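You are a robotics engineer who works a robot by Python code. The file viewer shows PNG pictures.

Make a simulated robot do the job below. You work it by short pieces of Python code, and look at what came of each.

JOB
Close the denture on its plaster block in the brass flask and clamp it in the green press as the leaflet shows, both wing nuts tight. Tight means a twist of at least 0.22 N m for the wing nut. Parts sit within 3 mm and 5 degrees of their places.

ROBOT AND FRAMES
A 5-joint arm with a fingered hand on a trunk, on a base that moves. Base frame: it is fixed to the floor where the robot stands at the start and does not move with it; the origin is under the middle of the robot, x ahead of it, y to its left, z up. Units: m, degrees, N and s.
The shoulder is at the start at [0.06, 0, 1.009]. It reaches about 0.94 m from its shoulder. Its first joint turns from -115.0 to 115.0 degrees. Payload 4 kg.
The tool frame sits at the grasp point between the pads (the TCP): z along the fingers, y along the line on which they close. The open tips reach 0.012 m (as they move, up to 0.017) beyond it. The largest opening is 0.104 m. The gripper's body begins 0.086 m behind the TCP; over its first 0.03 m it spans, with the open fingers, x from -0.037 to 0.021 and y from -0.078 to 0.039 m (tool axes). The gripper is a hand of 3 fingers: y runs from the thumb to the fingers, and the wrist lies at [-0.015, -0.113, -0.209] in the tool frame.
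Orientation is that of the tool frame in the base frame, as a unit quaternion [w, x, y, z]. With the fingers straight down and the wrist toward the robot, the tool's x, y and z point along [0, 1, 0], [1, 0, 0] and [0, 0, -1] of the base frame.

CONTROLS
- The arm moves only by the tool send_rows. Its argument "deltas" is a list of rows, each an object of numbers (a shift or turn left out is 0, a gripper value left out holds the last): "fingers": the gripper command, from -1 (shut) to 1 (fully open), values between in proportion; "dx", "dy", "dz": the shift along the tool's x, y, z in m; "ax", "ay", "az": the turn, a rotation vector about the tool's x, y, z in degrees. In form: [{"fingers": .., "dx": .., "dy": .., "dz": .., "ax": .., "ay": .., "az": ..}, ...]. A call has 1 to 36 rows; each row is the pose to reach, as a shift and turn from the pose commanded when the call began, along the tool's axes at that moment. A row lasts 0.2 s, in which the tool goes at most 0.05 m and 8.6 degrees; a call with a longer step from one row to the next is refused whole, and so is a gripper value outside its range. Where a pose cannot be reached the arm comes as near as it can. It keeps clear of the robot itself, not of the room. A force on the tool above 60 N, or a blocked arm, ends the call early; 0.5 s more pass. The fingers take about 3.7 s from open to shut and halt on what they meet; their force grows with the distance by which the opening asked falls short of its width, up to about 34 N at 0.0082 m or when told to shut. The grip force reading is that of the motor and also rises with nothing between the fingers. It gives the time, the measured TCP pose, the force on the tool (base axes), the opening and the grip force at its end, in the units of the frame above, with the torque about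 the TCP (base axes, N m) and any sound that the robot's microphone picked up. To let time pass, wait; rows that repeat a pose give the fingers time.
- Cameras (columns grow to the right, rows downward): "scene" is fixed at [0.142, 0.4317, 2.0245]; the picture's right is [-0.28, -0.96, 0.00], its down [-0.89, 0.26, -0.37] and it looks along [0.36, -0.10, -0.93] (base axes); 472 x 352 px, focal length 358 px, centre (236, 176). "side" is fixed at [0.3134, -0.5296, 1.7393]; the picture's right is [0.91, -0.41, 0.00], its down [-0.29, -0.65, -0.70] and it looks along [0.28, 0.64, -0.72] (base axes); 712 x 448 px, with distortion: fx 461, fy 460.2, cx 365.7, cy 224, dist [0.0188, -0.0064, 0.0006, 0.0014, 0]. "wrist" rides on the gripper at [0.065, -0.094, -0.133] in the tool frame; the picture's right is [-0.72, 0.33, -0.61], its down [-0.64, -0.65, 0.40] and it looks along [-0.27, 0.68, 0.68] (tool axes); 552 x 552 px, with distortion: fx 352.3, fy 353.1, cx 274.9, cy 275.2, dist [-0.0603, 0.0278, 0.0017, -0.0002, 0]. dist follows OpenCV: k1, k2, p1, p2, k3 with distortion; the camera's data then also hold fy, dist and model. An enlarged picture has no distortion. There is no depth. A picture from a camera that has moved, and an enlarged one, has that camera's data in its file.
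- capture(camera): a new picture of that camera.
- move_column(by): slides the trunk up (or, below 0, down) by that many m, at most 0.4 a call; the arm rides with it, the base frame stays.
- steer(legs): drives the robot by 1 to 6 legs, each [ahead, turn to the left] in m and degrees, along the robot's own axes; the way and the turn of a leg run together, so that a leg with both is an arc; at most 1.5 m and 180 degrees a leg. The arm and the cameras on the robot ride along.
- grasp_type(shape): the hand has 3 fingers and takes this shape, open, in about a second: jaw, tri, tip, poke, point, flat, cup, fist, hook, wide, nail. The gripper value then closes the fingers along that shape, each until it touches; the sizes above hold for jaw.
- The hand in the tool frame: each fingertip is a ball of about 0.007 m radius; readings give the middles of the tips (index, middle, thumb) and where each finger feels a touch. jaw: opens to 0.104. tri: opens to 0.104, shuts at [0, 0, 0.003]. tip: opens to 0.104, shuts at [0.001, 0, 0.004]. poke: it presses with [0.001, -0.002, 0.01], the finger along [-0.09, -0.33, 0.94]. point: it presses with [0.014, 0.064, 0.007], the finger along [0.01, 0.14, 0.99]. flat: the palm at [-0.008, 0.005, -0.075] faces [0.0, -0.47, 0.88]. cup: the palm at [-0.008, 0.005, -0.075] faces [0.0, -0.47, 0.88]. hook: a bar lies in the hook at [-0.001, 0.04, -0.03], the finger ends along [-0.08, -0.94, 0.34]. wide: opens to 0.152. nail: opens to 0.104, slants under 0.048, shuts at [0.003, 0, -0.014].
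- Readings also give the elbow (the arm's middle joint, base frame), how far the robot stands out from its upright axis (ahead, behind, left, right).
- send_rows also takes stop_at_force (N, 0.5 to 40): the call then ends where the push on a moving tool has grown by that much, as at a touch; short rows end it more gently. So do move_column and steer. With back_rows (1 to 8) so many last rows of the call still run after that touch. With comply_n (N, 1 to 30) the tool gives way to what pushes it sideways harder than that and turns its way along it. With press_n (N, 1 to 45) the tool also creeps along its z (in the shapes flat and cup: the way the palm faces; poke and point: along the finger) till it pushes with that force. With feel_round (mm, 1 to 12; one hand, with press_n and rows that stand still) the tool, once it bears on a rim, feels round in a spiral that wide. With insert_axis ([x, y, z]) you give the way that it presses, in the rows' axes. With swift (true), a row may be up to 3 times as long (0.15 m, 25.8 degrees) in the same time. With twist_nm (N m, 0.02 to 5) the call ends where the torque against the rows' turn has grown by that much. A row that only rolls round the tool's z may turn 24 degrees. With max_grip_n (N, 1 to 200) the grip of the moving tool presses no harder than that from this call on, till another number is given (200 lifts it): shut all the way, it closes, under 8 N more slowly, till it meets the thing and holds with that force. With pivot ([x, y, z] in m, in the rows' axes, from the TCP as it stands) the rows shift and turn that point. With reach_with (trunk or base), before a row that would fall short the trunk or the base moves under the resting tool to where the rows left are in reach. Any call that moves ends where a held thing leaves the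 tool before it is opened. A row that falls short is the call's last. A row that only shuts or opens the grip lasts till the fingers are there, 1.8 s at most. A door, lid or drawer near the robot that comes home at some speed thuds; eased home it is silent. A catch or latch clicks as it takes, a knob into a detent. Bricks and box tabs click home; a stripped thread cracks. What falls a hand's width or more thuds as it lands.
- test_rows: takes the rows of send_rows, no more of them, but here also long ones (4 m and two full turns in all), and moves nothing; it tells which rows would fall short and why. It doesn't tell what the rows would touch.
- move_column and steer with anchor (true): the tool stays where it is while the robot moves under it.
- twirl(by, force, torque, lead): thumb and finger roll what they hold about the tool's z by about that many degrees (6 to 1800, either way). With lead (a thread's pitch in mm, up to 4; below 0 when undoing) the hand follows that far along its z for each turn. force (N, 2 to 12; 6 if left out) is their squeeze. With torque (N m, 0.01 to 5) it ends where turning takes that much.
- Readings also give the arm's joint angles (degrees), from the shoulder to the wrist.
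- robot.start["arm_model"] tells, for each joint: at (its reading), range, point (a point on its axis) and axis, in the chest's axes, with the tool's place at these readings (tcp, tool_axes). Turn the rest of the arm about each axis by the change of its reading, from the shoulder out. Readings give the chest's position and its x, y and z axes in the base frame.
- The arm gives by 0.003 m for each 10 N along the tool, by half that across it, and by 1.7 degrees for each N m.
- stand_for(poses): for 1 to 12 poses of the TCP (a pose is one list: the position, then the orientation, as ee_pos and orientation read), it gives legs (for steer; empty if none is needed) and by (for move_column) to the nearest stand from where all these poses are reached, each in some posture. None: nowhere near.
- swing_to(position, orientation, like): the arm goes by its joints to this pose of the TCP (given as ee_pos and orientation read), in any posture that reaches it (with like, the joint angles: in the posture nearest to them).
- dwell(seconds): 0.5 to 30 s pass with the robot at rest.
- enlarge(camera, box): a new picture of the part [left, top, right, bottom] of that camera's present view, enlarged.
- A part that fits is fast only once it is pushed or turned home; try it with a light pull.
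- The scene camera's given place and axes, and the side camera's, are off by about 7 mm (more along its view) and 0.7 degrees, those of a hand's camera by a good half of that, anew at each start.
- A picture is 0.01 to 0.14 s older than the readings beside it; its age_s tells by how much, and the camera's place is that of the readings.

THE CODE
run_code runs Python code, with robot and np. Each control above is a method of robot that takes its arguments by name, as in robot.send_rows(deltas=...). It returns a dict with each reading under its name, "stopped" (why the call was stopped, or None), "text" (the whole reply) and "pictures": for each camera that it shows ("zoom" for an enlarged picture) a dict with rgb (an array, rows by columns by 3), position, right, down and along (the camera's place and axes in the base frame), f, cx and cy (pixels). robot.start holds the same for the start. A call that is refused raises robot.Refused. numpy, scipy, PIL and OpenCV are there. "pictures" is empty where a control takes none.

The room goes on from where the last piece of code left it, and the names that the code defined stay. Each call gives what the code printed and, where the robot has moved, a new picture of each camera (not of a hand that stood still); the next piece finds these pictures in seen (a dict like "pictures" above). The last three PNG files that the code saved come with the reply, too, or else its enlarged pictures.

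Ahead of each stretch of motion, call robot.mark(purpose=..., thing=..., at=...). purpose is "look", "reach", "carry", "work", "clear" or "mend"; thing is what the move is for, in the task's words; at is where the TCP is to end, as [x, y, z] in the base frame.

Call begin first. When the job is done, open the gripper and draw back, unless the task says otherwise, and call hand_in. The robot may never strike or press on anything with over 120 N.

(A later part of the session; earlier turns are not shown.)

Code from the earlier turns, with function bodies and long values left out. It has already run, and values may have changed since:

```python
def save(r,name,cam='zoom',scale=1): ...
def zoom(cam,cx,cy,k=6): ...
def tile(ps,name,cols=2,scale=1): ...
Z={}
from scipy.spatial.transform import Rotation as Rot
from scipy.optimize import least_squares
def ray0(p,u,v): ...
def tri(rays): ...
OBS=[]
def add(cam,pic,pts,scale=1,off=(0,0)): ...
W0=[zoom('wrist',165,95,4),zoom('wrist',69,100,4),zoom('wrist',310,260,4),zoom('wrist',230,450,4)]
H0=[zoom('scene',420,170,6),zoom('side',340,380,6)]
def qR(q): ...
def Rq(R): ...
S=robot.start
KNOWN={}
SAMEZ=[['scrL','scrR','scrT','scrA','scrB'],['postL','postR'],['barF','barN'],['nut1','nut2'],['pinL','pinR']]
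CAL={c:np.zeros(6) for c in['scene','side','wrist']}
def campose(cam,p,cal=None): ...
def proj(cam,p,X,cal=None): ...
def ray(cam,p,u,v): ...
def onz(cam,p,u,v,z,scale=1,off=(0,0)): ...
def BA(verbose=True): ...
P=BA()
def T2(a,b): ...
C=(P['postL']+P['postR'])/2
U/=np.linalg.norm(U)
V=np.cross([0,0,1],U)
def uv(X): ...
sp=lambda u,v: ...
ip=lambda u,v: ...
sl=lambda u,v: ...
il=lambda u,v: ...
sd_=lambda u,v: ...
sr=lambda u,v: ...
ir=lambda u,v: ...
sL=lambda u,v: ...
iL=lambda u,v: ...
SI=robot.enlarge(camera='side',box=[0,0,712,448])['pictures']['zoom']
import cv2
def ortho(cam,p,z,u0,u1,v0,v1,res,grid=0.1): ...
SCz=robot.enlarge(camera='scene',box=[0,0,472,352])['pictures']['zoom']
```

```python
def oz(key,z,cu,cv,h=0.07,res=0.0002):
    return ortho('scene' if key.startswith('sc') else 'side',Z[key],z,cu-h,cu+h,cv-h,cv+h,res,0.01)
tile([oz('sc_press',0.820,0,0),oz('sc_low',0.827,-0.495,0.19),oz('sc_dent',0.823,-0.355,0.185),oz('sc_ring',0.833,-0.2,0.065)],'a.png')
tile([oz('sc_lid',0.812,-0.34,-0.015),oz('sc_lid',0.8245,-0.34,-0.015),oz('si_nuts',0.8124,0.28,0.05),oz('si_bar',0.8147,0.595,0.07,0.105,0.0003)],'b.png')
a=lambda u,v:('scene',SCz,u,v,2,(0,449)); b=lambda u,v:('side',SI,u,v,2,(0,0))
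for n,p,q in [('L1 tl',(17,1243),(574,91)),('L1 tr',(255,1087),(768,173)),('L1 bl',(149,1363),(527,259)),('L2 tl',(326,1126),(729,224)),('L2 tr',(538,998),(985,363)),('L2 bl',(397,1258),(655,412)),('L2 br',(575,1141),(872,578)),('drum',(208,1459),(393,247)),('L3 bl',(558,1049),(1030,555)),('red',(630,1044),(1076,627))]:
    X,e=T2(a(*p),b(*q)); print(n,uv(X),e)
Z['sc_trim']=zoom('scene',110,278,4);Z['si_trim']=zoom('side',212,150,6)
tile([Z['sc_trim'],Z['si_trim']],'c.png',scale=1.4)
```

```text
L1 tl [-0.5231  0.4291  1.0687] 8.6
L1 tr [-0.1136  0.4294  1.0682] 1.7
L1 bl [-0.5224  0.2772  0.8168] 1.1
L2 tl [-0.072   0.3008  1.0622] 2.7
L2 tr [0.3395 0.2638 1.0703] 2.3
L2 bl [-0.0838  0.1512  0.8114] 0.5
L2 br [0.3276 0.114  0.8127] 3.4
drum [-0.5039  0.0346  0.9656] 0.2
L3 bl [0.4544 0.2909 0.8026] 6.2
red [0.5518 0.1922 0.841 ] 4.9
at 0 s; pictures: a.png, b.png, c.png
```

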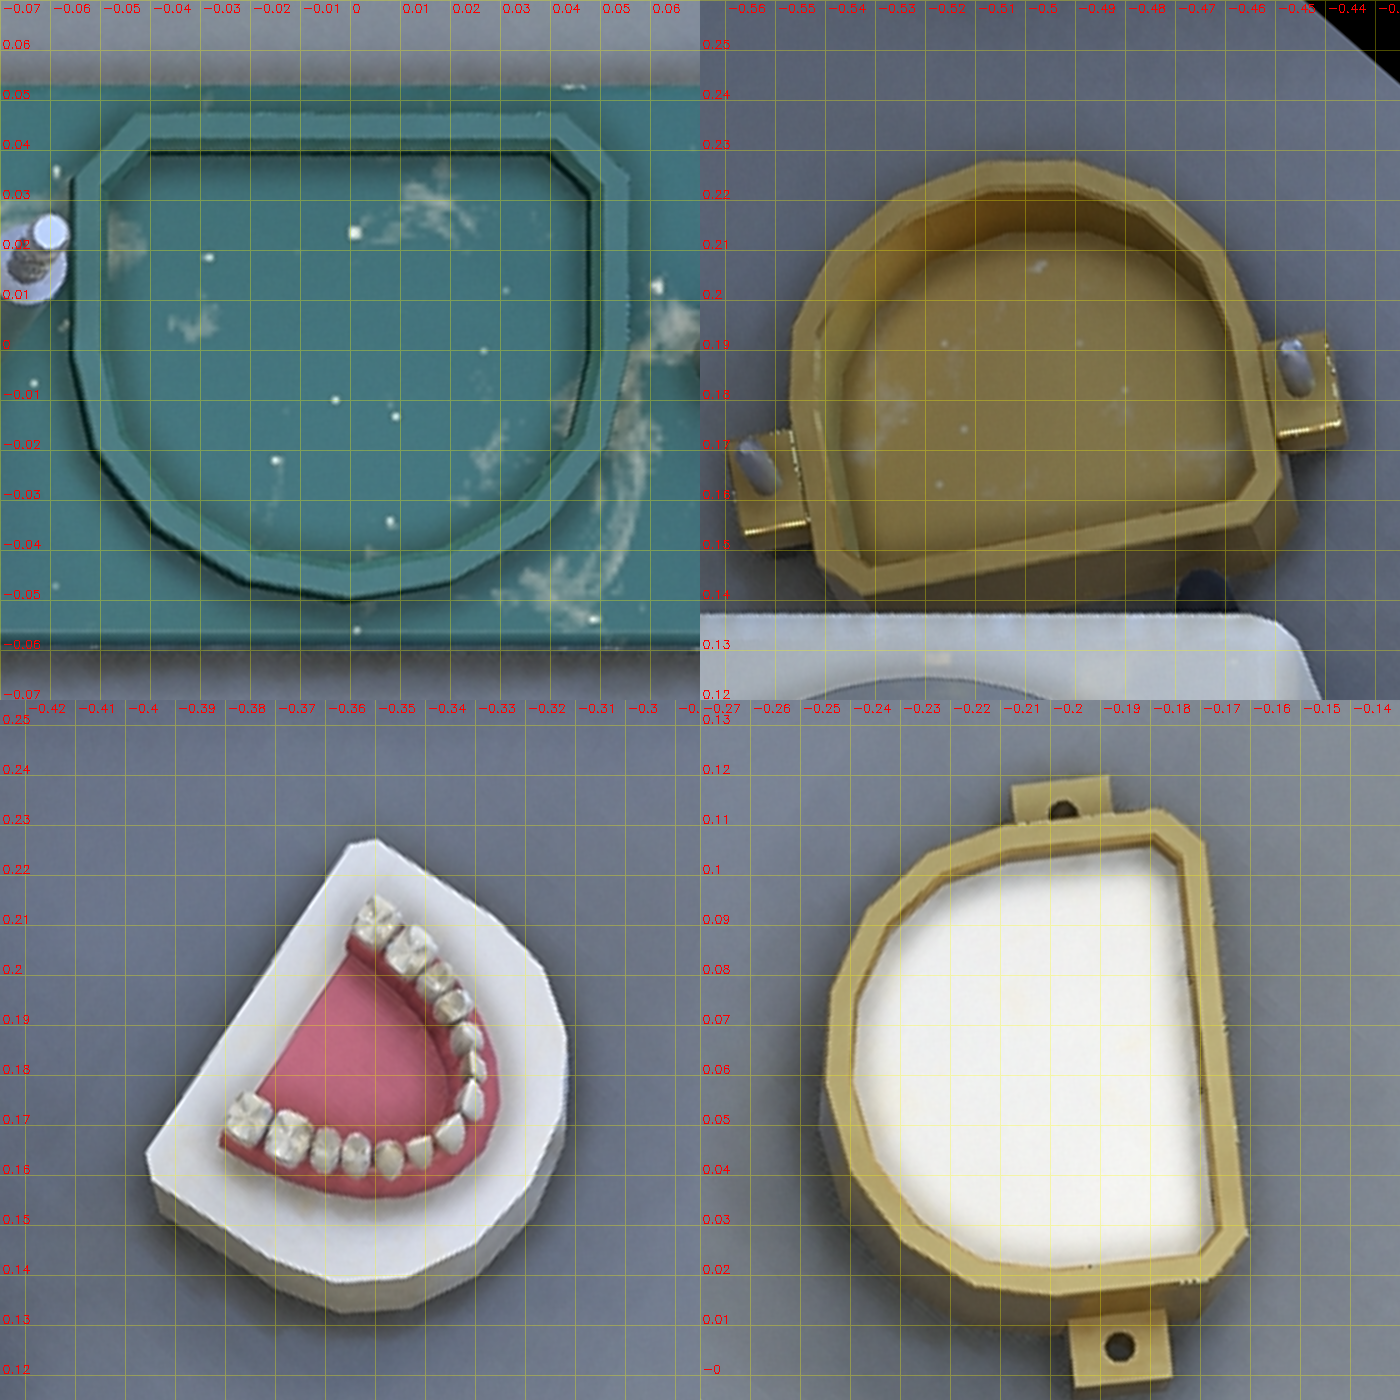

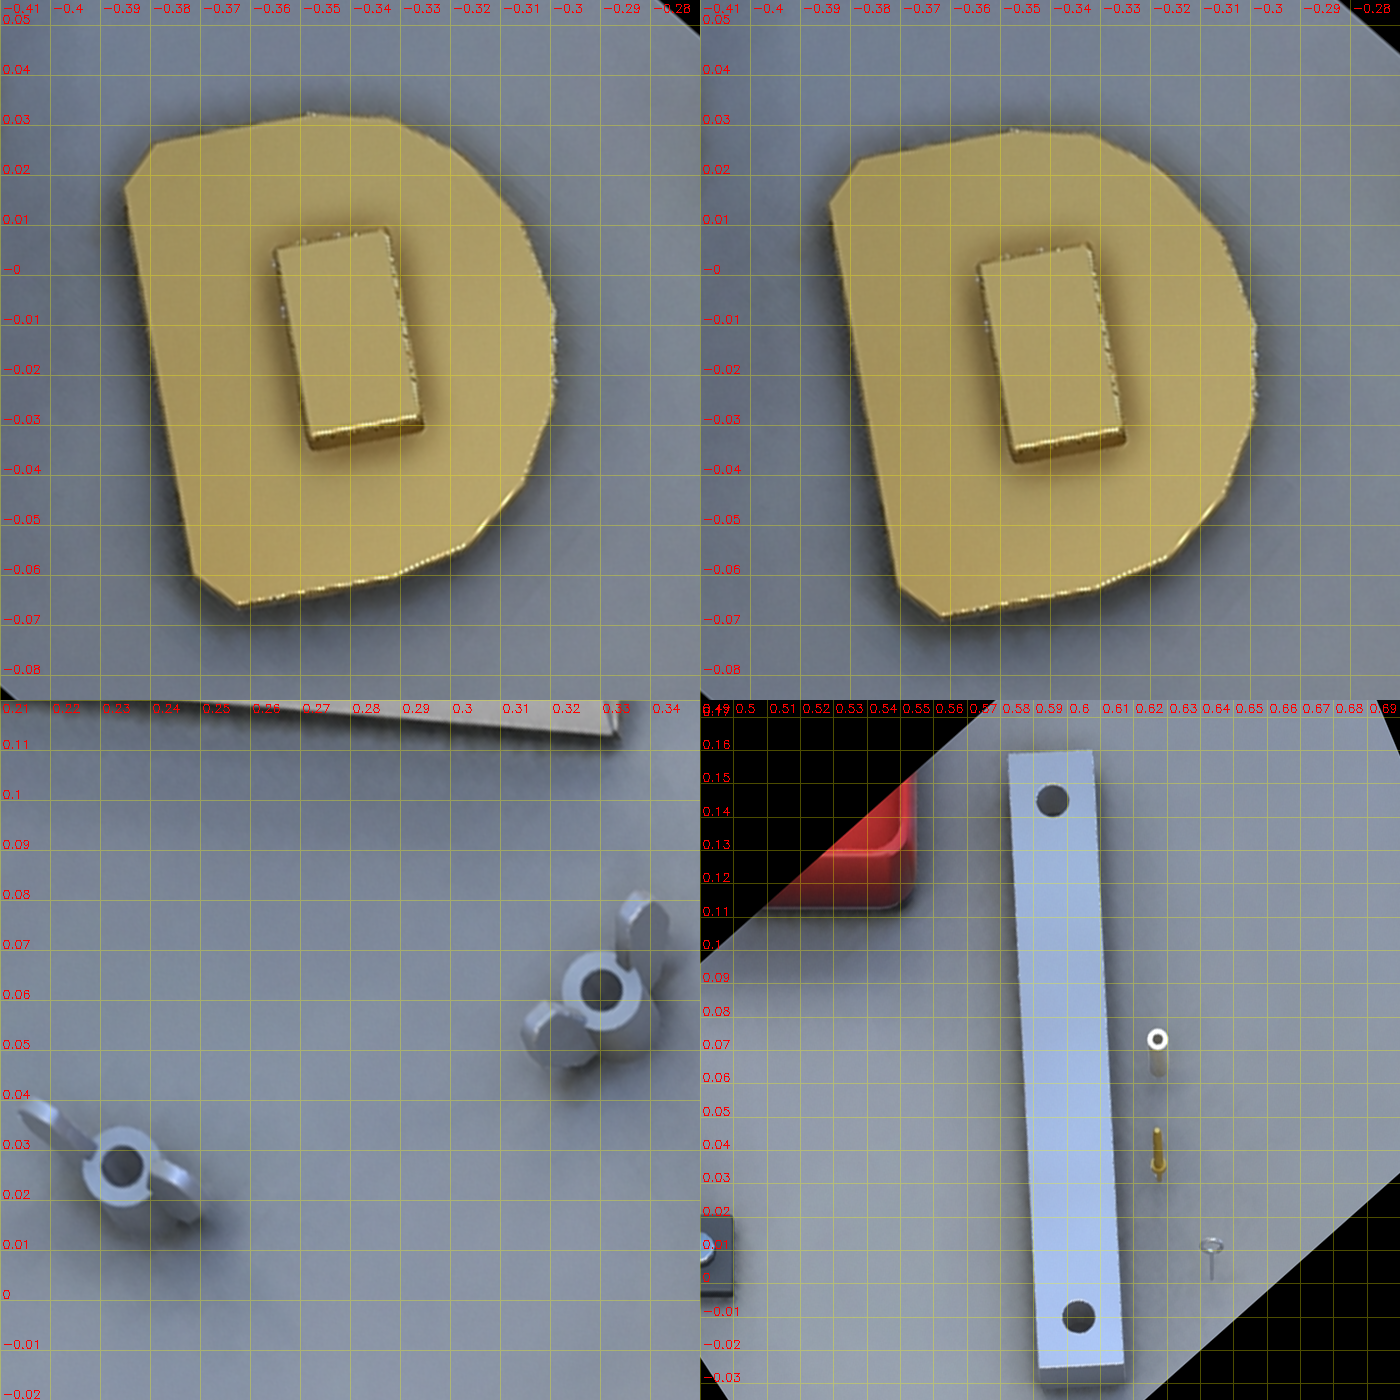

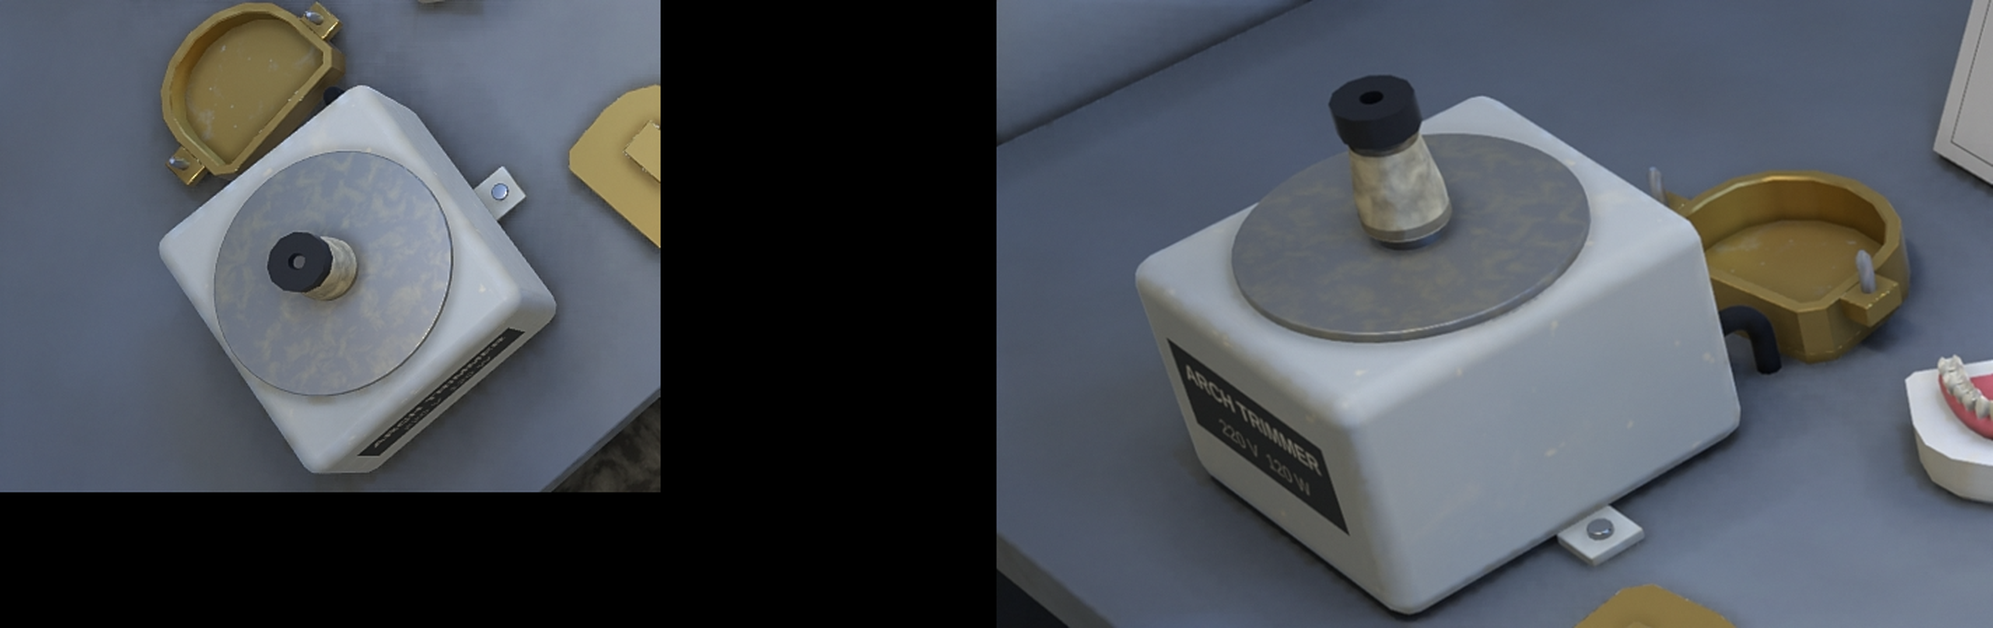

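```python
zs=zoom('scene',350,290,2.5); zi=zoom('side',140,370,2.5)
tile([ortho('scene',zs,0.885,-0.25,0.35,-0.85,-0.25,0.001,.05),ortho('side',zi,0.885,-0.25,0.35,-0.85,-0.25,0.001,.05)],'a.png')
zl=zoom('scene',285,208,6); zl2=zoom('side',190,250,3)
tile([ortho('scene',zl,0,0.15,0.45,-0.2,0.1,0.0005,.05),ortho('side',zl2,0,-1.1,-0.5,-0.3,0.3,0.001,.05)],'b.png')
tile([Z['si_dent']['rgb'][140:310,250:470],Z['si_nuts']['rgb'][120:310,190:550],Z['si_press']['rgb'][10:100,170:280],Z['si_press']['rgb'][160:260,400:520]],'c.png',scale=2.7)
AM=S['arm_model']
def FK0(q):
    # q: 7 joint angles -> tool pose in chest frame, plus joint points
    R=np.eye(3);t=np.zeros(3);pts=[]
    for i in range(7):
        ax=np.array(AM['axis'][i]);p=np.array(AM['point'][i]);pts.append(R@p+t)
        if np.linalg.norm(ax)<.5: continue
        Ri=Rot.from_rotvec(ax/np.linalg.norm(ax)*np.radians(q[i]-AM['at'][i])).as_matrix()
        t=t+R@(p-Ri@p);R=R@Ri
    return R@np.array(AM['tcp'])+t,R@Rot.from_matrix(np.array(AM['tool_axes']).T).as_matrix(),pts
p,R,pts=FK0([0]*7);print(p,R,np.array(pts))
print(robot.test_rows(deltas=[dict(az=30)])['text'])
print(robot.test_rows(deltas=[dict(az=3)])['text'])
```

```text
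[0.0951 0.015  0.9294] [[-0.0001 -0.7987  0.6017]
 [ 1.     -0.      0.    ]
 [-0.      0.6017  0.7987]] [[ 0.06   -0.0001 -0.0999]
 [ 0.06   -0.0001  0.0001]
 [ 0.06   -0.0001  0.1019]
 [ 0.0973 -0.      0.3394]
 [ 0.0599 -0.0001  0.4529]
 [ 0.0599 -0.0001  0.694 ]
 [ 0.0598 -0.0001  0.764 ]]
would fall short: row 1 (row 1: joint 2 at its end (1 is at the shoulder); short by 0.001 m and 29.0 degrees; no clear posture reaches the last pose from here; with reach_with the robot looks for a place from which the rows are in reach)
fingertips at the last pose, as now bent (base frame): [[0.421, -0.248, 1.016], [0.406, -0.256, 1.015], [0.364, -0.145, 1.018]]
every row is in reach
fingertips at the last pose, as now bent (base frame): [[0.44, -0.228, 1.016], [0.431, -0.243, 1.015], [0.343, -0.163, 1.017]]
at 0 s; pictures: scene, wrist, side, a.png, b.png, c.png
```

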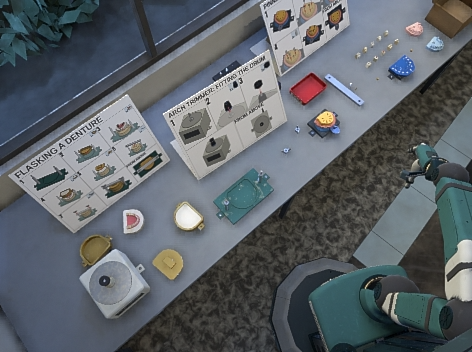

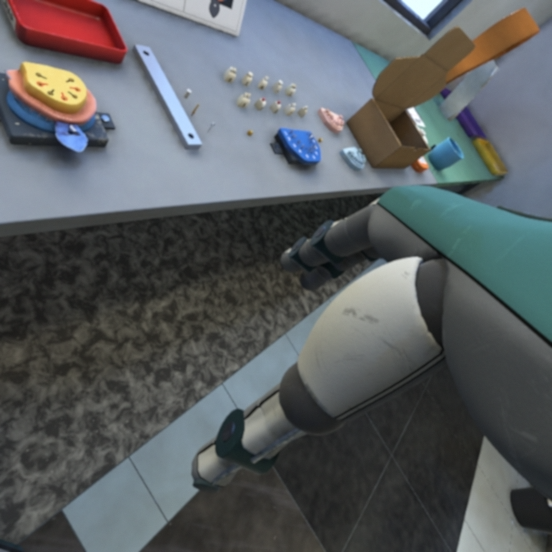

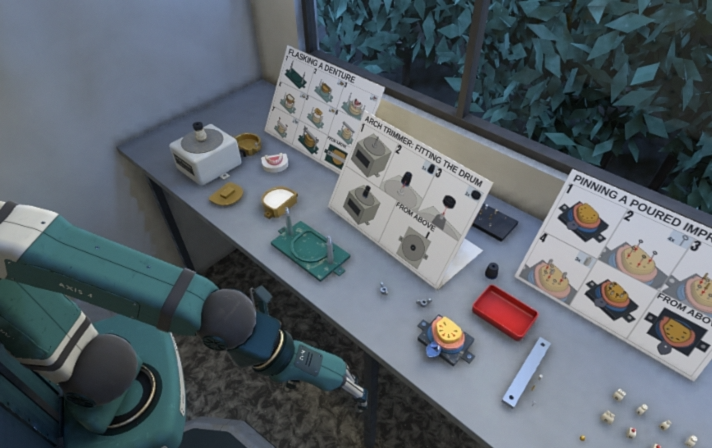

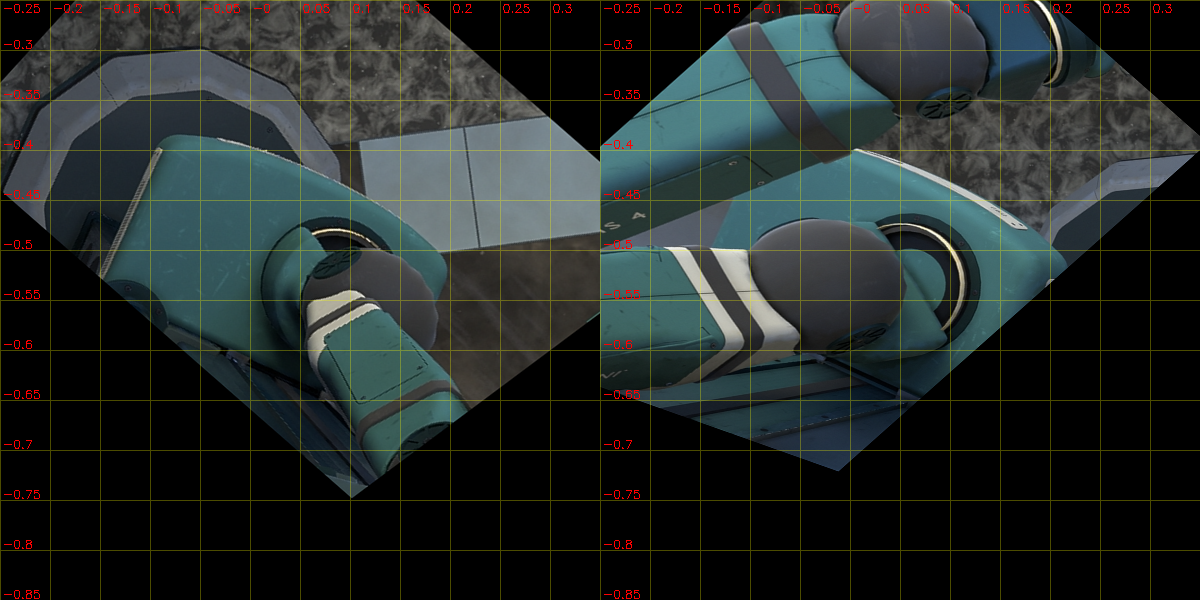

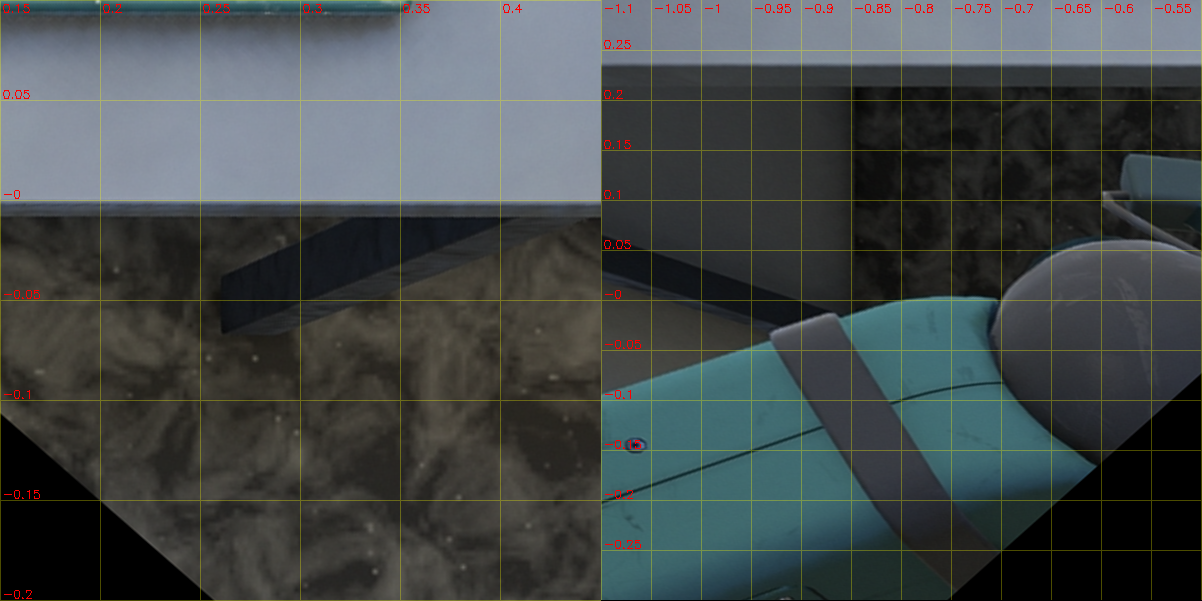

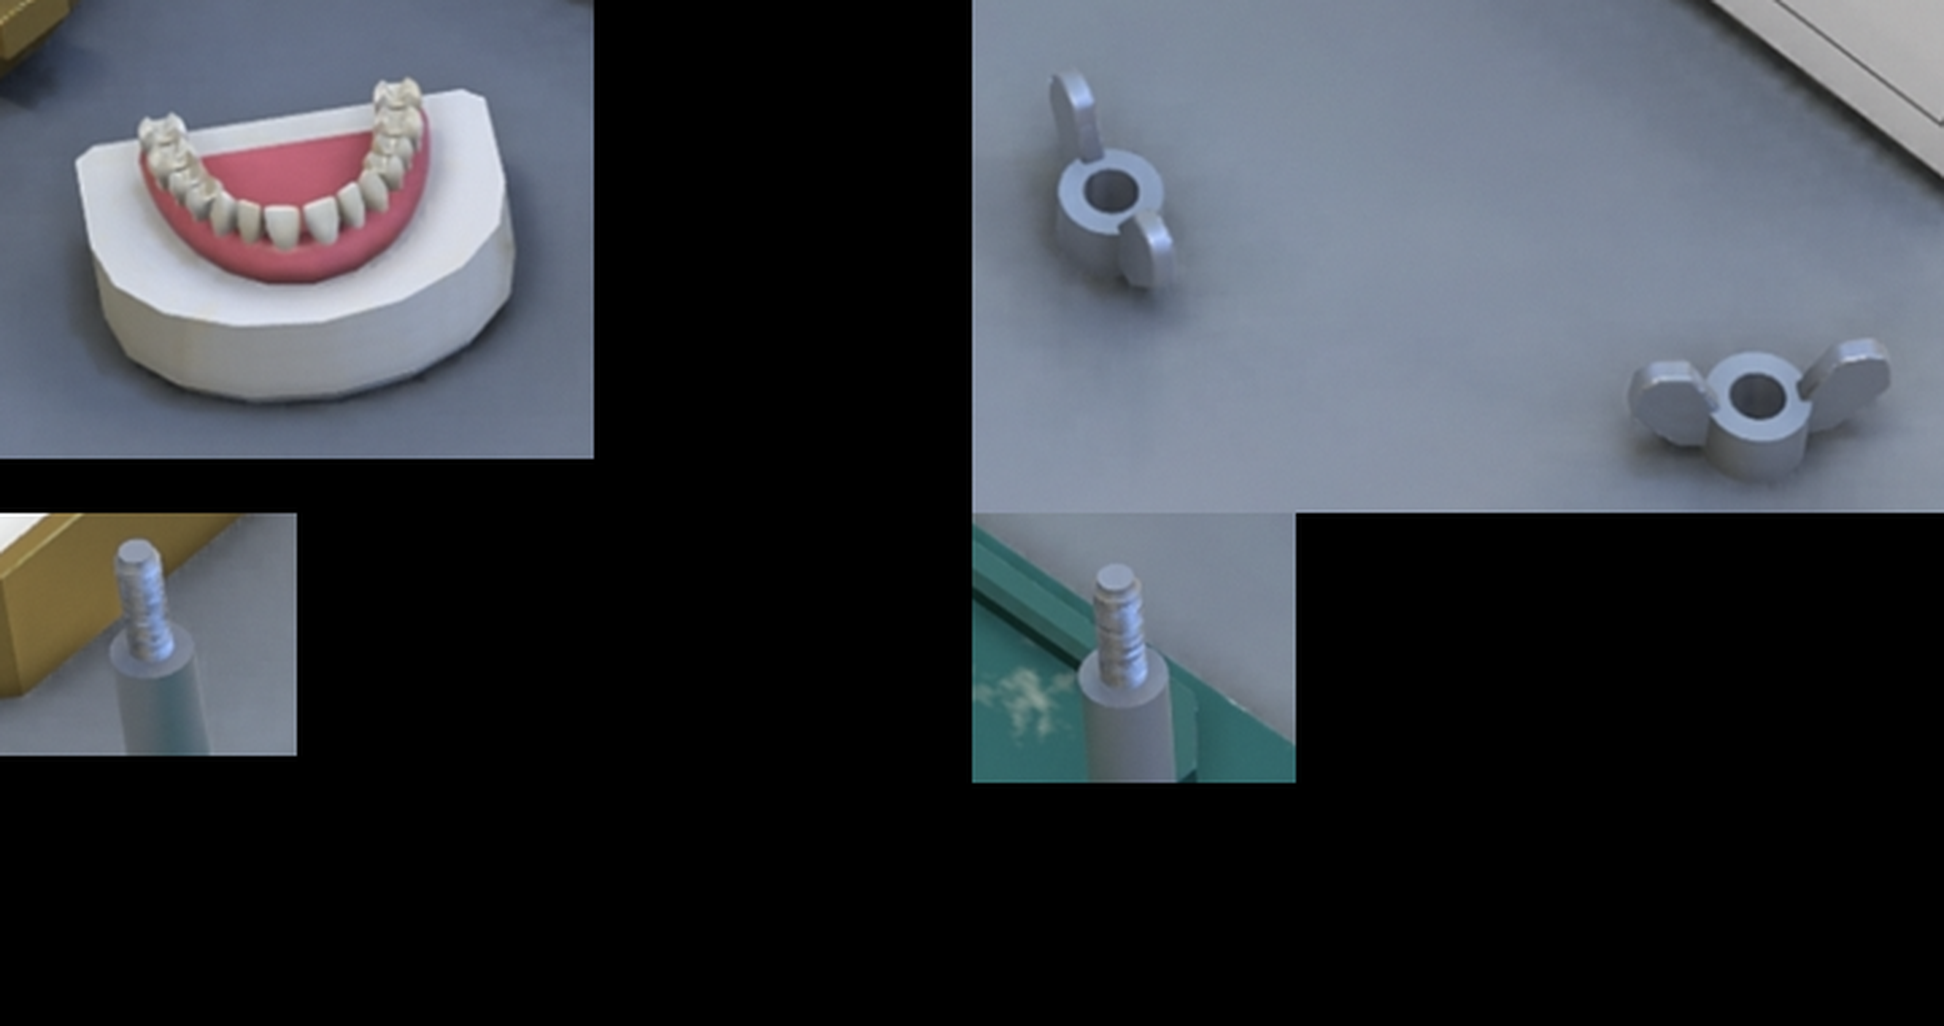

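```python
import re
RF=np.array([U,V,[0,0,1]]).T; C0=C*[1,1,0]; HOFF=np.degrees(np.arctan2(U[1],U[0]))
toB=lambda p:C0+np.asarray(p)@RF.T
toP=lambda p:(np.asarray(p)-C0)@RF
Rx=lambda a:Rot.from_euler('x',a,degrees=True).as_matrix(); Ry=lambda a:Rot.from_euler('y',a,degrees=True).as_matrix(); Rz=lambda a:Rot.from_euler('z',a,degrees=True).as_matrix()
p00,R00,pts00=FK0([0]*7); WT=R00.T@(pts00[5]-p00); AX=R00.T@[0,0,1]
e1=pts00[3]-pts00[1]; e2=pts00[5]-pts00[3]; L1=np.linalg.norm(e1);L2=np.linalg.norm(e2); O1=np.degrees(np.arctan2(e1[0],e1[2]));O2=np.degrees(np.arctan2(e2[0],e2[2]))
wrap=lambda a:(a+180)%360-180
def Rtool(psi,phi=0,chi=0):
    # y yaw psi (bench frame); phi>0 tips the fingers toward tool +x ; chi>0 lifts the thumb above the fingers
    return Rz(psi)@np.array([[0,1,0],[1,0,0],[0,0,-1.]])@Rx(chi)@Ry(phi)
def ik(sh,head,p,R):
    w=p+R@WT; d=w-sh; az=np.degrees(np.arctan2(d[1],d[0])); a=Rz(-az)@R@AX
    th=np.degrees(np.arctan2(a[0],a[2]))%360; off=np.degrees(np.arcsin(a[1]))
    M=Ry(-th)@Rz(-az)@R@R00.T; q7=np.degrees(np.arctan2(M[1,0]-M[0,1],M[0,0]+M[1,1]))
    D=np.linalg.norm(d); el=np.degrees(np.arctan2(np.hypot(d[0],d[1]),d[2]))
    A=np.degrees(np.arccos(np.clip((L1**2+D*D-L2**2)/(2*L1*D),-1,1)));B=np.degrees(np.arccos(np.clip((L2**2+D*D-L1**2)/(2*L2*D),-1,1)))
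    q2=el-A-O1; q4=el+B-O2-q2
    elbow=sh+Rz(az)@np.array([np.sin(np.radians(el-A)),0,np.cos(np.radians(el-A))])*L1
    q=np.array([wrap(head-az),q2,q4,th-q2-q4,q7])
    ok=D<L1+L2-0.002 and abs(q[0])<111 and -17<q2<154 and q4<146 and abs(q[3])<114 and abs(q7)<171.5
    return dict(q=q,az=az,th=th,off=off,D=D,ok=ok,elbow=elbow,w=w)
def Rarm(az,th,q7): return Rz(az)@Ry(th)@Rz(q7)@R00
def Rfrom(sh,p,th,q7):
    o=Ry(th)@Rz(q7)@R00@(-WT); d=p-sh; r=np.hypot(d[0],d[1])
    return Rarm(np.degrees(np.arctan2(d[1],d[0])-np.arcsin(o[1]/r)),th,q7)
from scipy.optimize import brentq
def solve_phi(sh,p,psi,chi=0): return brentq(lambda f:ik(sh,0,p,Rtool(psi,f,chi))['off'],-60,60)
def stand_line(p,R,v):
    w=p+R@WT;a=R@AX; return np.array([w[0]+(v-w[1])*a[0]/a[1],v])
class St: pass
st=St()
def upd(r,show=True):
    st.r=r; st.p=toP(r['ee_pos']); st.R=RF.T@qR(r['orientation'])
    ca=np.array(r['chest axes']); st.head=np.degrees(np.arctan2(ca[0][1],ca[0][0]))-HOFF
    st.c=toP(r['chest position']); 
    pf,Rf,_=FK0(r['joint angles']); st.Rfk=Rz(st.head)@Rf
    st.sh=st.p-Rz(st.head)@(pf-[0.06,0,0]); st.F=np.array(r['wrist_force'])@RF; st.T=np.array(r['torque'])@RF
    if show: print('t',r['time'],'stop',r['stopped'],'p',st.p,'F',st.F.round(1),'T',st.T.round(2),'w',r['width'],r['grasp_force'],'q',r['joint angles'],'sh',st.sh,'head',round(st.head,2))
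    return r
upd(S)
# obstacles (bench frame)
def dbox(X,lo,hi): return np.linalg.norm(np.maximum(np.maximum(np.array(lo)-X,X-np.array(hi)),0),axis=-1)
def dquad(X,o,a,b):
    o,a,b=map(np.array,(o,a,b));e=a-o;f=b-o
    s=np.clip((X-o)@e/(e@e),0,1);t=np.clip((X-o)@f/(f@f),0,1); return np.linalg.norm(X-o-s[:,None]*e-t[:,None]*f,axis=-1)
OBST=dict(trim=lambda X:dbox(X,[-.572,-.042,.8],[-.436,.113,.897]),drum=lambda X:dbox(X,[-.522,.017,.8],[-.486,.053,.967]),
 L1=lambda X:dquad(X,[-.53,.272,.802],[-.11,.272,.802],[-.53,.429,1.07]),L2=lambda X:dquad(X,[-.086,.147,.802],[.332,.11,.802],[-.073,.302,1.07]),L3=lambda X:dquad(X,[.45,.275,.802],[.87,.275,.802],[.45,.43,1.07]),
 postL=lambda X:dbox(X,[-.083,-.006,.8],[-.071,.006,.912]),postR=lambda X:dbox(X,[.071,-.006,.8],[.083,.006,.912]),red=lambda X:dbox(X,[.42,.118,.8],[.555,.21,.83]),imp=lambda X:dbox(X,[.375,-.05,.8],[.48,.06,.865]),wall=lambda X:X[:,0]+.85)
def spheres(sh,p,R,w=0.1):
    k=ik(sh,0,p,R);out=[]
    def cap(n,a,b,r):
        for t in np.linspace(0,1,8): out.append((n,np.array(a)*(1-t)+np.array(b)*t,r))
    T=lambda x:p+R@np.array(x)
    cap('fore',k['elbow'],k['w'],.045);cap('wrist',k['w'],T(WT+.07*AX),.042);cap('palm',T(WT+.1*AX),T([-.007,.012,-.09]),.029)
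    cap('cam',T([.07,-.102,-.142]),T([.065,-.1,-.14]),.024)
    cap('thumb',T([0,-w/2-.007,.003]),T([0,-w/4-.033,-.05]),.009);cap('thenar',T([0,-.04,-.07]),T([0,-.045,-.1]),.023)
    for x in(.006,-.011): cap('fing',T([x,w/2+.007,.003]),T([x*1.4,w/4+.038,-.04]),.009)
    return out
def clear(sh,poses,w=0.1):
    best={}
    for p,R in poses:
        s=spheres(sh,p,R,w);X=np.array([i[1] for i in s]);r=np.array([i[2] for i in s])
        for n,f in OBST.items():
            d=f(X)-r;i=d.argmin()
            if d[i]<best.get(n,(0.05,))[0]: best[n]=(round(float(d[i]),3),s[i][0])
    return best
pl=np.array([-0.5013,0.1868,0.817])
for phi in (8,10,14):
    R=Rtool(100.2,phi); s=np.r_[stand_line(pl,R,-0.46),1.009]; k=ik(s,180,pl,R); print(phi,s,k['q'],k['D'],k['ok'],clear(s,[(pl,R)]))
    for z in(0.83,0.95):
        p2=np.array([0,0,z]);R=Rtool(270,phi); s=np.r_[stand_line(p2,R,-0.46),1.009]; k=ik(s,180,p2,R); print('   ',s,k['q'],k['D'],k['ok'],clear(s,[(p2,R)]))
print(ik(st.sh,st.head,st.p,st.R))
for d in [dict(dx=0),dict(dx=2),dict(dy=2),dict(dz=-2)]:
    r=robot.test_rows(deltas=[d]);print(r['text'].split('\n')[-1])
print(r.keys())
print(qR(S['orientation']))
```

```text
t 0.0 stop None p [ 0.3891 -0.3161  1.0199] F [ 0.4 -0.6 -0.3] T [-0.03 -0.01  0.01] w 0.1035 0.1 q [33.3, -17.5, 0.0, 132.4, 0.0, 28.0, 0.9] sh [ 0.0718 -0.5349  1.0092] head 65.55
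8 [-0.2331 -0.46    1.009 ] [69.3357 47.8491 79.8067 14.6157 13.1415] 0.580325774737049 True {'trim': (0.009, 'thumb'), 'drum': (0.003, 'cam'), 'L1': (0.02, 'fing')}
    [ 0.0619 -0.46    1.009 ] [  79.5357   47.1186   78.7627   91.8473 -166.8585] 0.5838318366120158 True {'postL': (0.022, 'palm')}
    [ 0.0619 -0.46    1.009 ] [  79.5357   38.412    73.3378  105.9788 -166.8585] 0.6012653596921145 True {}
10 [-0.1978 -0.46    1.009 ] [66.8226 49.8565 76.2736 15.735  16.3274] 0.5919956243139185 True {'trim': (0.009, 'thumb'), 'drum': (0.002, 'cam'), 'L1': (0.02, 'fing')}
    [ 0.081 -0.46   1.009] [  77.0226   48.1243   77.1699   92.8409 -163.6726] 0.5890879981993042 True {'postL': (0.018, 'palm')}
    [ 0.081 -0.46   1.009] [  77.0226   39.4914   71.7744  106.8692 -163.6726] 0.6060411684999529 True {}
14 [-0.1263 -0.46    1.009 ] [61.9996 54.9032 67.2889 18.6101 22.5018] 0.6191148833891399 True {'trim': (0.009, 'thumb'), 'drum': (0.004, 'cam'), 'L1': (0.02, 'fing')}
    [ 0.1189 -0.46    1.009 ] [  72.1996   50.783    72.8622   95.5526 -157.4982] 0.6027300308942296 True {'postL': (0.011, 'palm')}
    [ 0.1189 -0.46    1.009 ] [  72.1996   42.3596   67.4998  109.3383 -157.4982] 0.6185211813343515 True {}
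{'q': array([ 33.1921, -17.4198, 132.2672,  28.1972,   0.9299]), 'az': np.float64(32.3606303175186), 'th': np.float64(143.04471499802568), 'off': np.float64(-0.1885787096428989), 'D': np.float64(0.3493950108109573), 'ok': np.False_, 'elbow': array([ 0.016 , -0.5702,  1.3441]), 'w': array([ 0.3011, -0.3896,  1.2291])}
fingertips at the last pose, as now bent (base frame): [[0.442, -0.226, 1.016], [0.433, -0.24, 1.015], [0.341, -0.165, 1.017]]
Traceback (most recent call last):
  File "code9", line 76, in <module>
    r=robot.test_rows(deltas=[d]);print(r['text'].split('\n')[-1])
Refused: 2 is not a number from -1.5 to 1.5
at 0 s; pictures: scene, wrist, side
```

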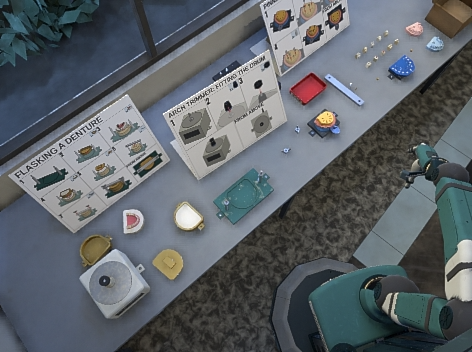

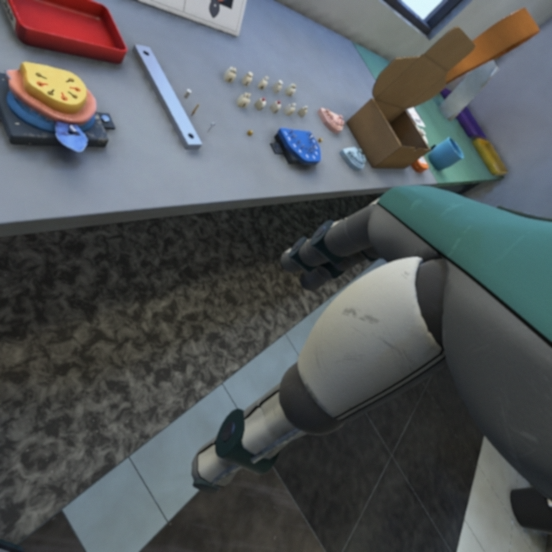

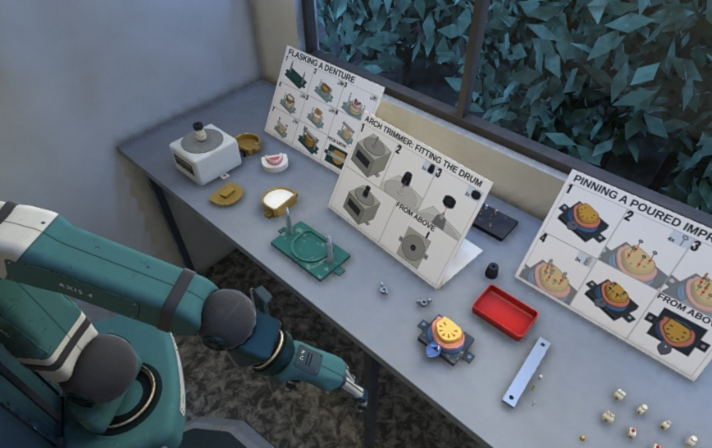

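```python
OBST['drum']=lambda X:np.hypot(np.maximum(np.hypot(X[:,0]+.504,X[:,1]-.035)-.017,0),np.maximum(X[:,2]-.967,0))
pl=np.array([-0.5013,0.1868,0.823])
for psi in (100.2,280.2):
  for phi in (-16,-12,-8,8,12):
    R=Rtool(psi,phi); s=np.r_[stand_line(pl,R,-0.43),1.009]; k=ik(s,180,pl,R); print(psi,phi,s,k['q'].round(),round(k['D'],3),k['ok'],clear(s,[(pl,R)]))
    for z in(0.836,):
        p2=np.array([0,0,z]);R=Rtool(psi+169.8,phi); s=np.r_[stand_line(p2,R,-0.43),1.009]; k=ik(s,180,p2,R); print('      ',s,k['q'].round(),round(k['D'],3),k['ok'],clear(s,[(p2,R)]))
for d in [dict(dx=0),dict(dx=1.5),dict(dy=1.5),dict(dz=-1.5),dict(dy=0.3),dict(dz=-0.3,dy=0.1)]:
    r=robot.test_rows(deltas=[d]);print(r['text'].split('\n')[-1])
print(r.keys())
print(qR(S['orientation']))
```

```text
100.2 -16 [-0.6104 -0.43    1.009 ] [100.  37. 100.   4. -25.] 0.505 True {'trim': (0.005, 'thumb'), 'drum': (0.01, 'wrist'), 'L1': (0.025, 'fing')}
       [-0.1557 -0.43    1.009 ] [110.  46.  80.  94. 155.] 0.58 True {'postR': (0.026, 'palm')}
100.2 -12 [-0.5552 -0.43    1.009 ] [ 95.  36. 100.   5. -19.] 0.503 True {'trim': (0.006, 'thumb'), 'drum': (0.012, 'wrist'), 'L1': (0.025, 'fing')}
       [-0.1213 -0.43    1.009 ] [105.  43.  84.  91. 161.] 0.565 True {'postR': (0.032, 'palm')}
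100.2 -8 [-0.4975 -0.43    1.009 ] [ 90.  36. 100.   6. -13.] 0.503 True {'trim': (0.006, 'thumb'), 'drum': (0.015, 'wrist'), 'L1': (0.024, 'fing')}
       [-0.0863 -0.43    1.009 ] [100.  42.  87.  89. 167.] 0.554 True {'postL': (0.049, 'palm'), 'postR': (0.038, 'palm')}
100.2 8 [-0.2444 -0.43    1.009 ] [69. 43. 89. 11. 13.] 0.548 True {'trim': (0.009, 'thumb'), 'drum': (0.01, 'cam'), 'L1': (0.023, 'fing')}
       [ 0.0563 -0.43    1.009 ] [  80.   42.   87.   88. -167.] 0.554 True {'postL': (0.024, 'palm')}
100.2 12 [-0.1766 -0.43    1.009 ] [64. 46. 82. 13. 19.] 0.572 True {'trim': (0.009, 'thumb'), 'drum': (0.008, 'cam'), 'L1': (0.023, 'fing')}
       [ 0.0917 -0.43    1.009 ] [  75.   44.   84.   90. -161.] 0.565 True {'postL': (0.017, 'palm')}
280.2 -16 [-0.6074 -0.43    1.009 ] [100.  82.  12. 125. 155.] 0.748 False {'trim': (0.002, 'fing'), 'drum': (0.01, 'fore'), 'L1': (0.016, 'cam')}
       [-0.1589 -0.43    1.009 ] [110.  15. 134.  -9. -25.] 0.339 True {'postL': (0.026, 'palm')}
280.2 -12 [-0.5603 -0.43    1.009 ] [ 95.  82.  12. 124. 161.] 0.737 False {'trim': (0.002, 'fing'), 'drum': (0.01, 'fore'), 'L1': (0.021, 'cam')}
       [-0.1161 -0.43    1.009 ] [105.  14. 136.  -8. -19.] 0.33 True {'postL': (0.032, 'palm')}
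280.2 -8 [-0.5109 -0.43    1.009 ] [ 90.  82.  12. 124. 167.] 0.731 False {'trim': (0.001, 'fing'), 'drum': (0.011, 'fore'), 'L1': (0.025, 'thumb')}
       [-0.0726 -0.43    1.009 ] [100.  13. 137.  -7. -13.] 0.324 True {'postL': (0.038, 'palm'), 'postR': (0.049, 'palm')}
280.2 8 [-0.293 -0.43   1.009] [  69.   82.   12.  123. -167.] 0.771 False {'trim': (-0.001, 'fing'), 'drum': (0.013, 'fore'), 'L1': (0.025, 'thumb')}
       [ 0.1025 -0.43    1.009 ] [ 80.  13. 137.  -8.  13.] 0.323 True {'postR': (0.024, 'palm')}
280.2 12 [-0.2342 -0.43    1.009 ] [  64.   83.   12.  124. -161.] 0.797 False {'trim': (-0.001, 'fing'), 'drum': (0.013, 'fore'), 'L1': (0.025, 'thumb')}
       [ 0.1456 -0.43    1.009 ] [ 75.  15. 136.  -9.  19.] 0.33 True {'postR': (0.017, 'palm')}
fingertips at the last pose, as now bent (base frame): [[0.442, -0.226, 1.016], [0.433, -0.24, 1.015], [0.341, -0.165, 1.017]]
fingertips at the last pose, as now bent (base frame): [[1.281, 1.018, 1.03], [1.272, 1.003, 1.029], [1.18, 1.078, 1.031]]
fingertips at the last pose, as now bent (base frame): [[1.685, -1.065, 1.016], [1.676, -1.08, 1.015], [1.585, -1.004, 1.017]]
fingertips at the last pose, as now bent (base frame): [[0.434, -0.237, 2.516], [0.425, -0.252, 2.515], [0.334, -0.177, 2.517]]
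fingertips at the last pose, as now bent (base frame): [[0.69, -0.394, 1.016], [0.682, -0.408, 1.015], [0.59, -0.333, 1.017]]
fingertips at the last pose, as now bent (base frame): [[0.523, -0.284, 1.316], [0.514, -0.299, 1.315], [0.423, -0.224, 1.317]]
dict_keys(['stopped', 'text', 'every row is in reach', 'fingertips at the last pose, as now bent (base frame)', 'pictures'])
[[ 0.5599  0.8285  0.0034]
 [ 0.8285 -0.5599  0.0063]
 [ 0.0072 -0.0007 -1.    ]]
at 0 s; pictures: scene, wrist, side
```

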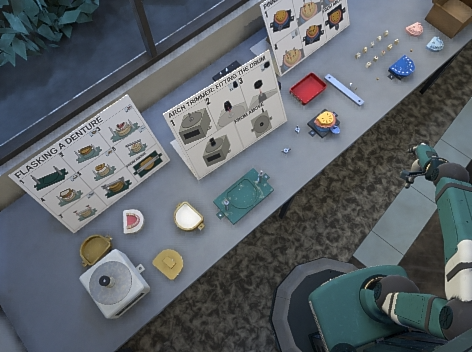

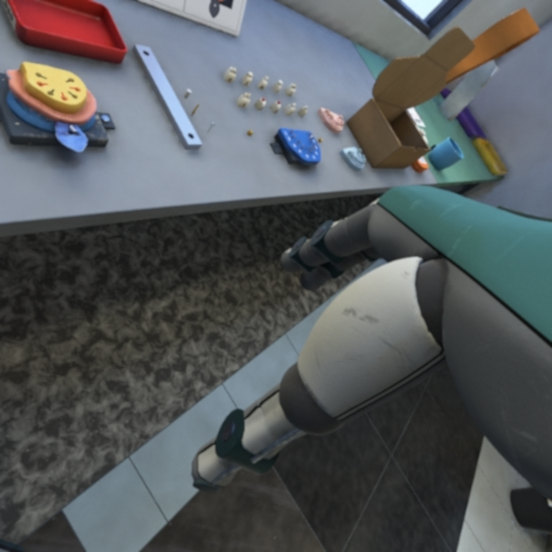

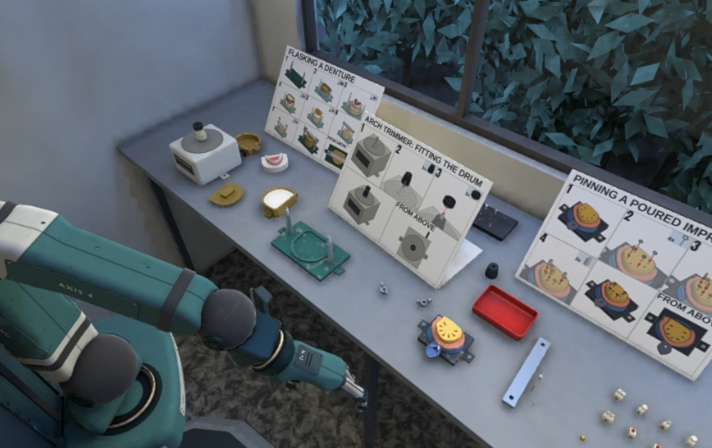

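```python
FT='fingertips at the last pose, as now bent (base frame)'
def cmdpose():
    # the pose that rows are measured from (bench frame), as test_rows tells it
    g=lambda **d:np.mean(robot.test_rows(deltas=[d])[FT],axis=0)
    a=[(g(**{k:1.4}),g(**{k:-1.4})) for k in('dx','dy','dz')]
    R=Rot.from_matrix(np.array([(p-m)/2.8 for p,m in a]).T).as_matrix()
    p=np.mean(a,axis=(0,1))-R@np.mean(st.r['fingertips'],axis=0)
    return toP(p),RF.T@R
def mark(purpose,thing,at): robot.mark(purpose=purpose,thing=thing,at=[round(float(x),4) for x in toB(at)])
def centre(): return st.sh[:2]-0.06*np.array([np.cos(np.radians(st.head)),np.sin(np.radians(st.head))])
def simlegs(legs,c=None,h=None,n=12):
    c=centre() if c is None else np.array(c,float);h=st.head if h is None else h;out=[(c.copy(),h)]
    for d,t in legs:
        for i in range(n):
            hm=np.radians(h+t/n/2);c=c+d/n*np.array([np.cos(hm),np.sin(hm)]);h+=t/n;out.append((c.copy(),h))
    return out
def ride(legs):
    c0=np.r_[centre(),0];out=[]
    for c,h in simlegs(legs):
        Q=Rz(h-st.head);out.append((np.r_[c,0]+Q@(st.sh-c0),np.r_[c,0]+Q@(st.p-c0),Q@st.R,c,h))
    return out
def checklegs(legs):
    o=ride(legs);b={}
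    for sh,p,R,c,h in o:
        for n,v in clear(sh,[(p,R)]).items():
            if v<b.get(n,(1,)): b[n]=v
    cs=np.array([np.r_[i[3],0.1] for i in o])
    print('end sh',o[-1][0],'head',round(o[-1][4],1),'tcp',o[-1][1],'arm',b,'max v',cs[:,1].max().round(3),'leg',dbox(cs,[.26,-.067,0],[.29,-.037,1]).min().round(3),'wall',(cs[:,0].min()+.85).round(3))
    return o[-1]
def drive(legs,purpose,thing,**kw):
    e=checklegs(legs); mark(purpose,thing,st.p if kw.get('anchor') else e[1])
    r=upd(robot.steer(legs=[[round(float(a),4),round(float(b),2)] for a,b in legs],**kw)); print(r['text'].split('\n')[0]); return r
print(cmdpose(),st.p,st.R)
r=drive([[0,45.05],[0.299,69.4]],'reach','lower half of the brass flask')
print(r['text']); print(cmdpose(),st.R)
```

```text
(array([ 0.3892, -0.3168,  1.0198]), array([[-0.5231,  0.8523, -0.0049],
       [ 0.8522,  0.5231,  0.0075],
       [ 0.0089, -0.0003, -1.    ]])) [ 0.3891 -0.3161  1.0199] [[-0.5225  0.8526 -0.0044]
 [ 0.8526  0.5225  0.0057]
 [ 0.0072 -0.0007 -1.    ]]
end sh [-0.2442 -0.4294  1.0092] head 180.0 tcp [-0.5747 -0.2311  1.0199] arm {} max v -0.429 leg 0.507 wall 0.666
t 5.7 stop None p [-0.5783 -0.2423  1.0195] F [0.5 0.6 0.7] T [0. 0. 0.] w 0.1035 0.2 q [33.3, -17.4, 0.0, 132.5, 0.0, 28.0, 0.9] sh [-0.2446 -0.434   1.0102] head 181.09
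time: 5.7
time: 5.7
ee_pos: [0.0578, 0.7135, 1.0195]
orientation: [-0.005, 0.075, 0.997, 0.0]
wrist_force: [0.7, -0.2, 0.7]
torque: [0.0, 0.0, 0.0]
width: 0.1035
grasp_force: 0.2
shape: jaw
fingertips: [[0.0052, 0.0576, 0.0041], [-0.0114, 0.0595, 0.0041], [0.0, -0.0594, 0.0021]]
joint angles: [33.3, -17.4, 0.0, 132.5, 0.0, 28.0, 0.9]
elbow: [0.0126, 0.2637, 1.3458]
trunk travel left (down, up): [-0.522, 0.468]
robot x, y, heading: [0.0485, 0.2766, 115.7]
stands out: [0.453, 0.286, 0.326, 0.326]
chest position: [0.047, 0.2766, 1.0103]
chest axes: [[-0.4311, 0.9023, -0.0002], [-0.9023, -0.4311, -0.0001], [-0.0002, 0.0001, 1.0]]
(array([-0.5786, -0.2423,  1.0195]), array([[-0.5433, -0.8395, -0.0049],
       [-0.8395,  0.5433, -0.0078],
       [ 0.0092, -0.0001, -1.    ]])) [[-0.5454 -0.8382 -0.0048]
 [-0.8381  0.5454 -0.0088]
 [ 0.01   -0.0008 -0.9999]]
at 6 s; pictures: scene, wrist, side
```

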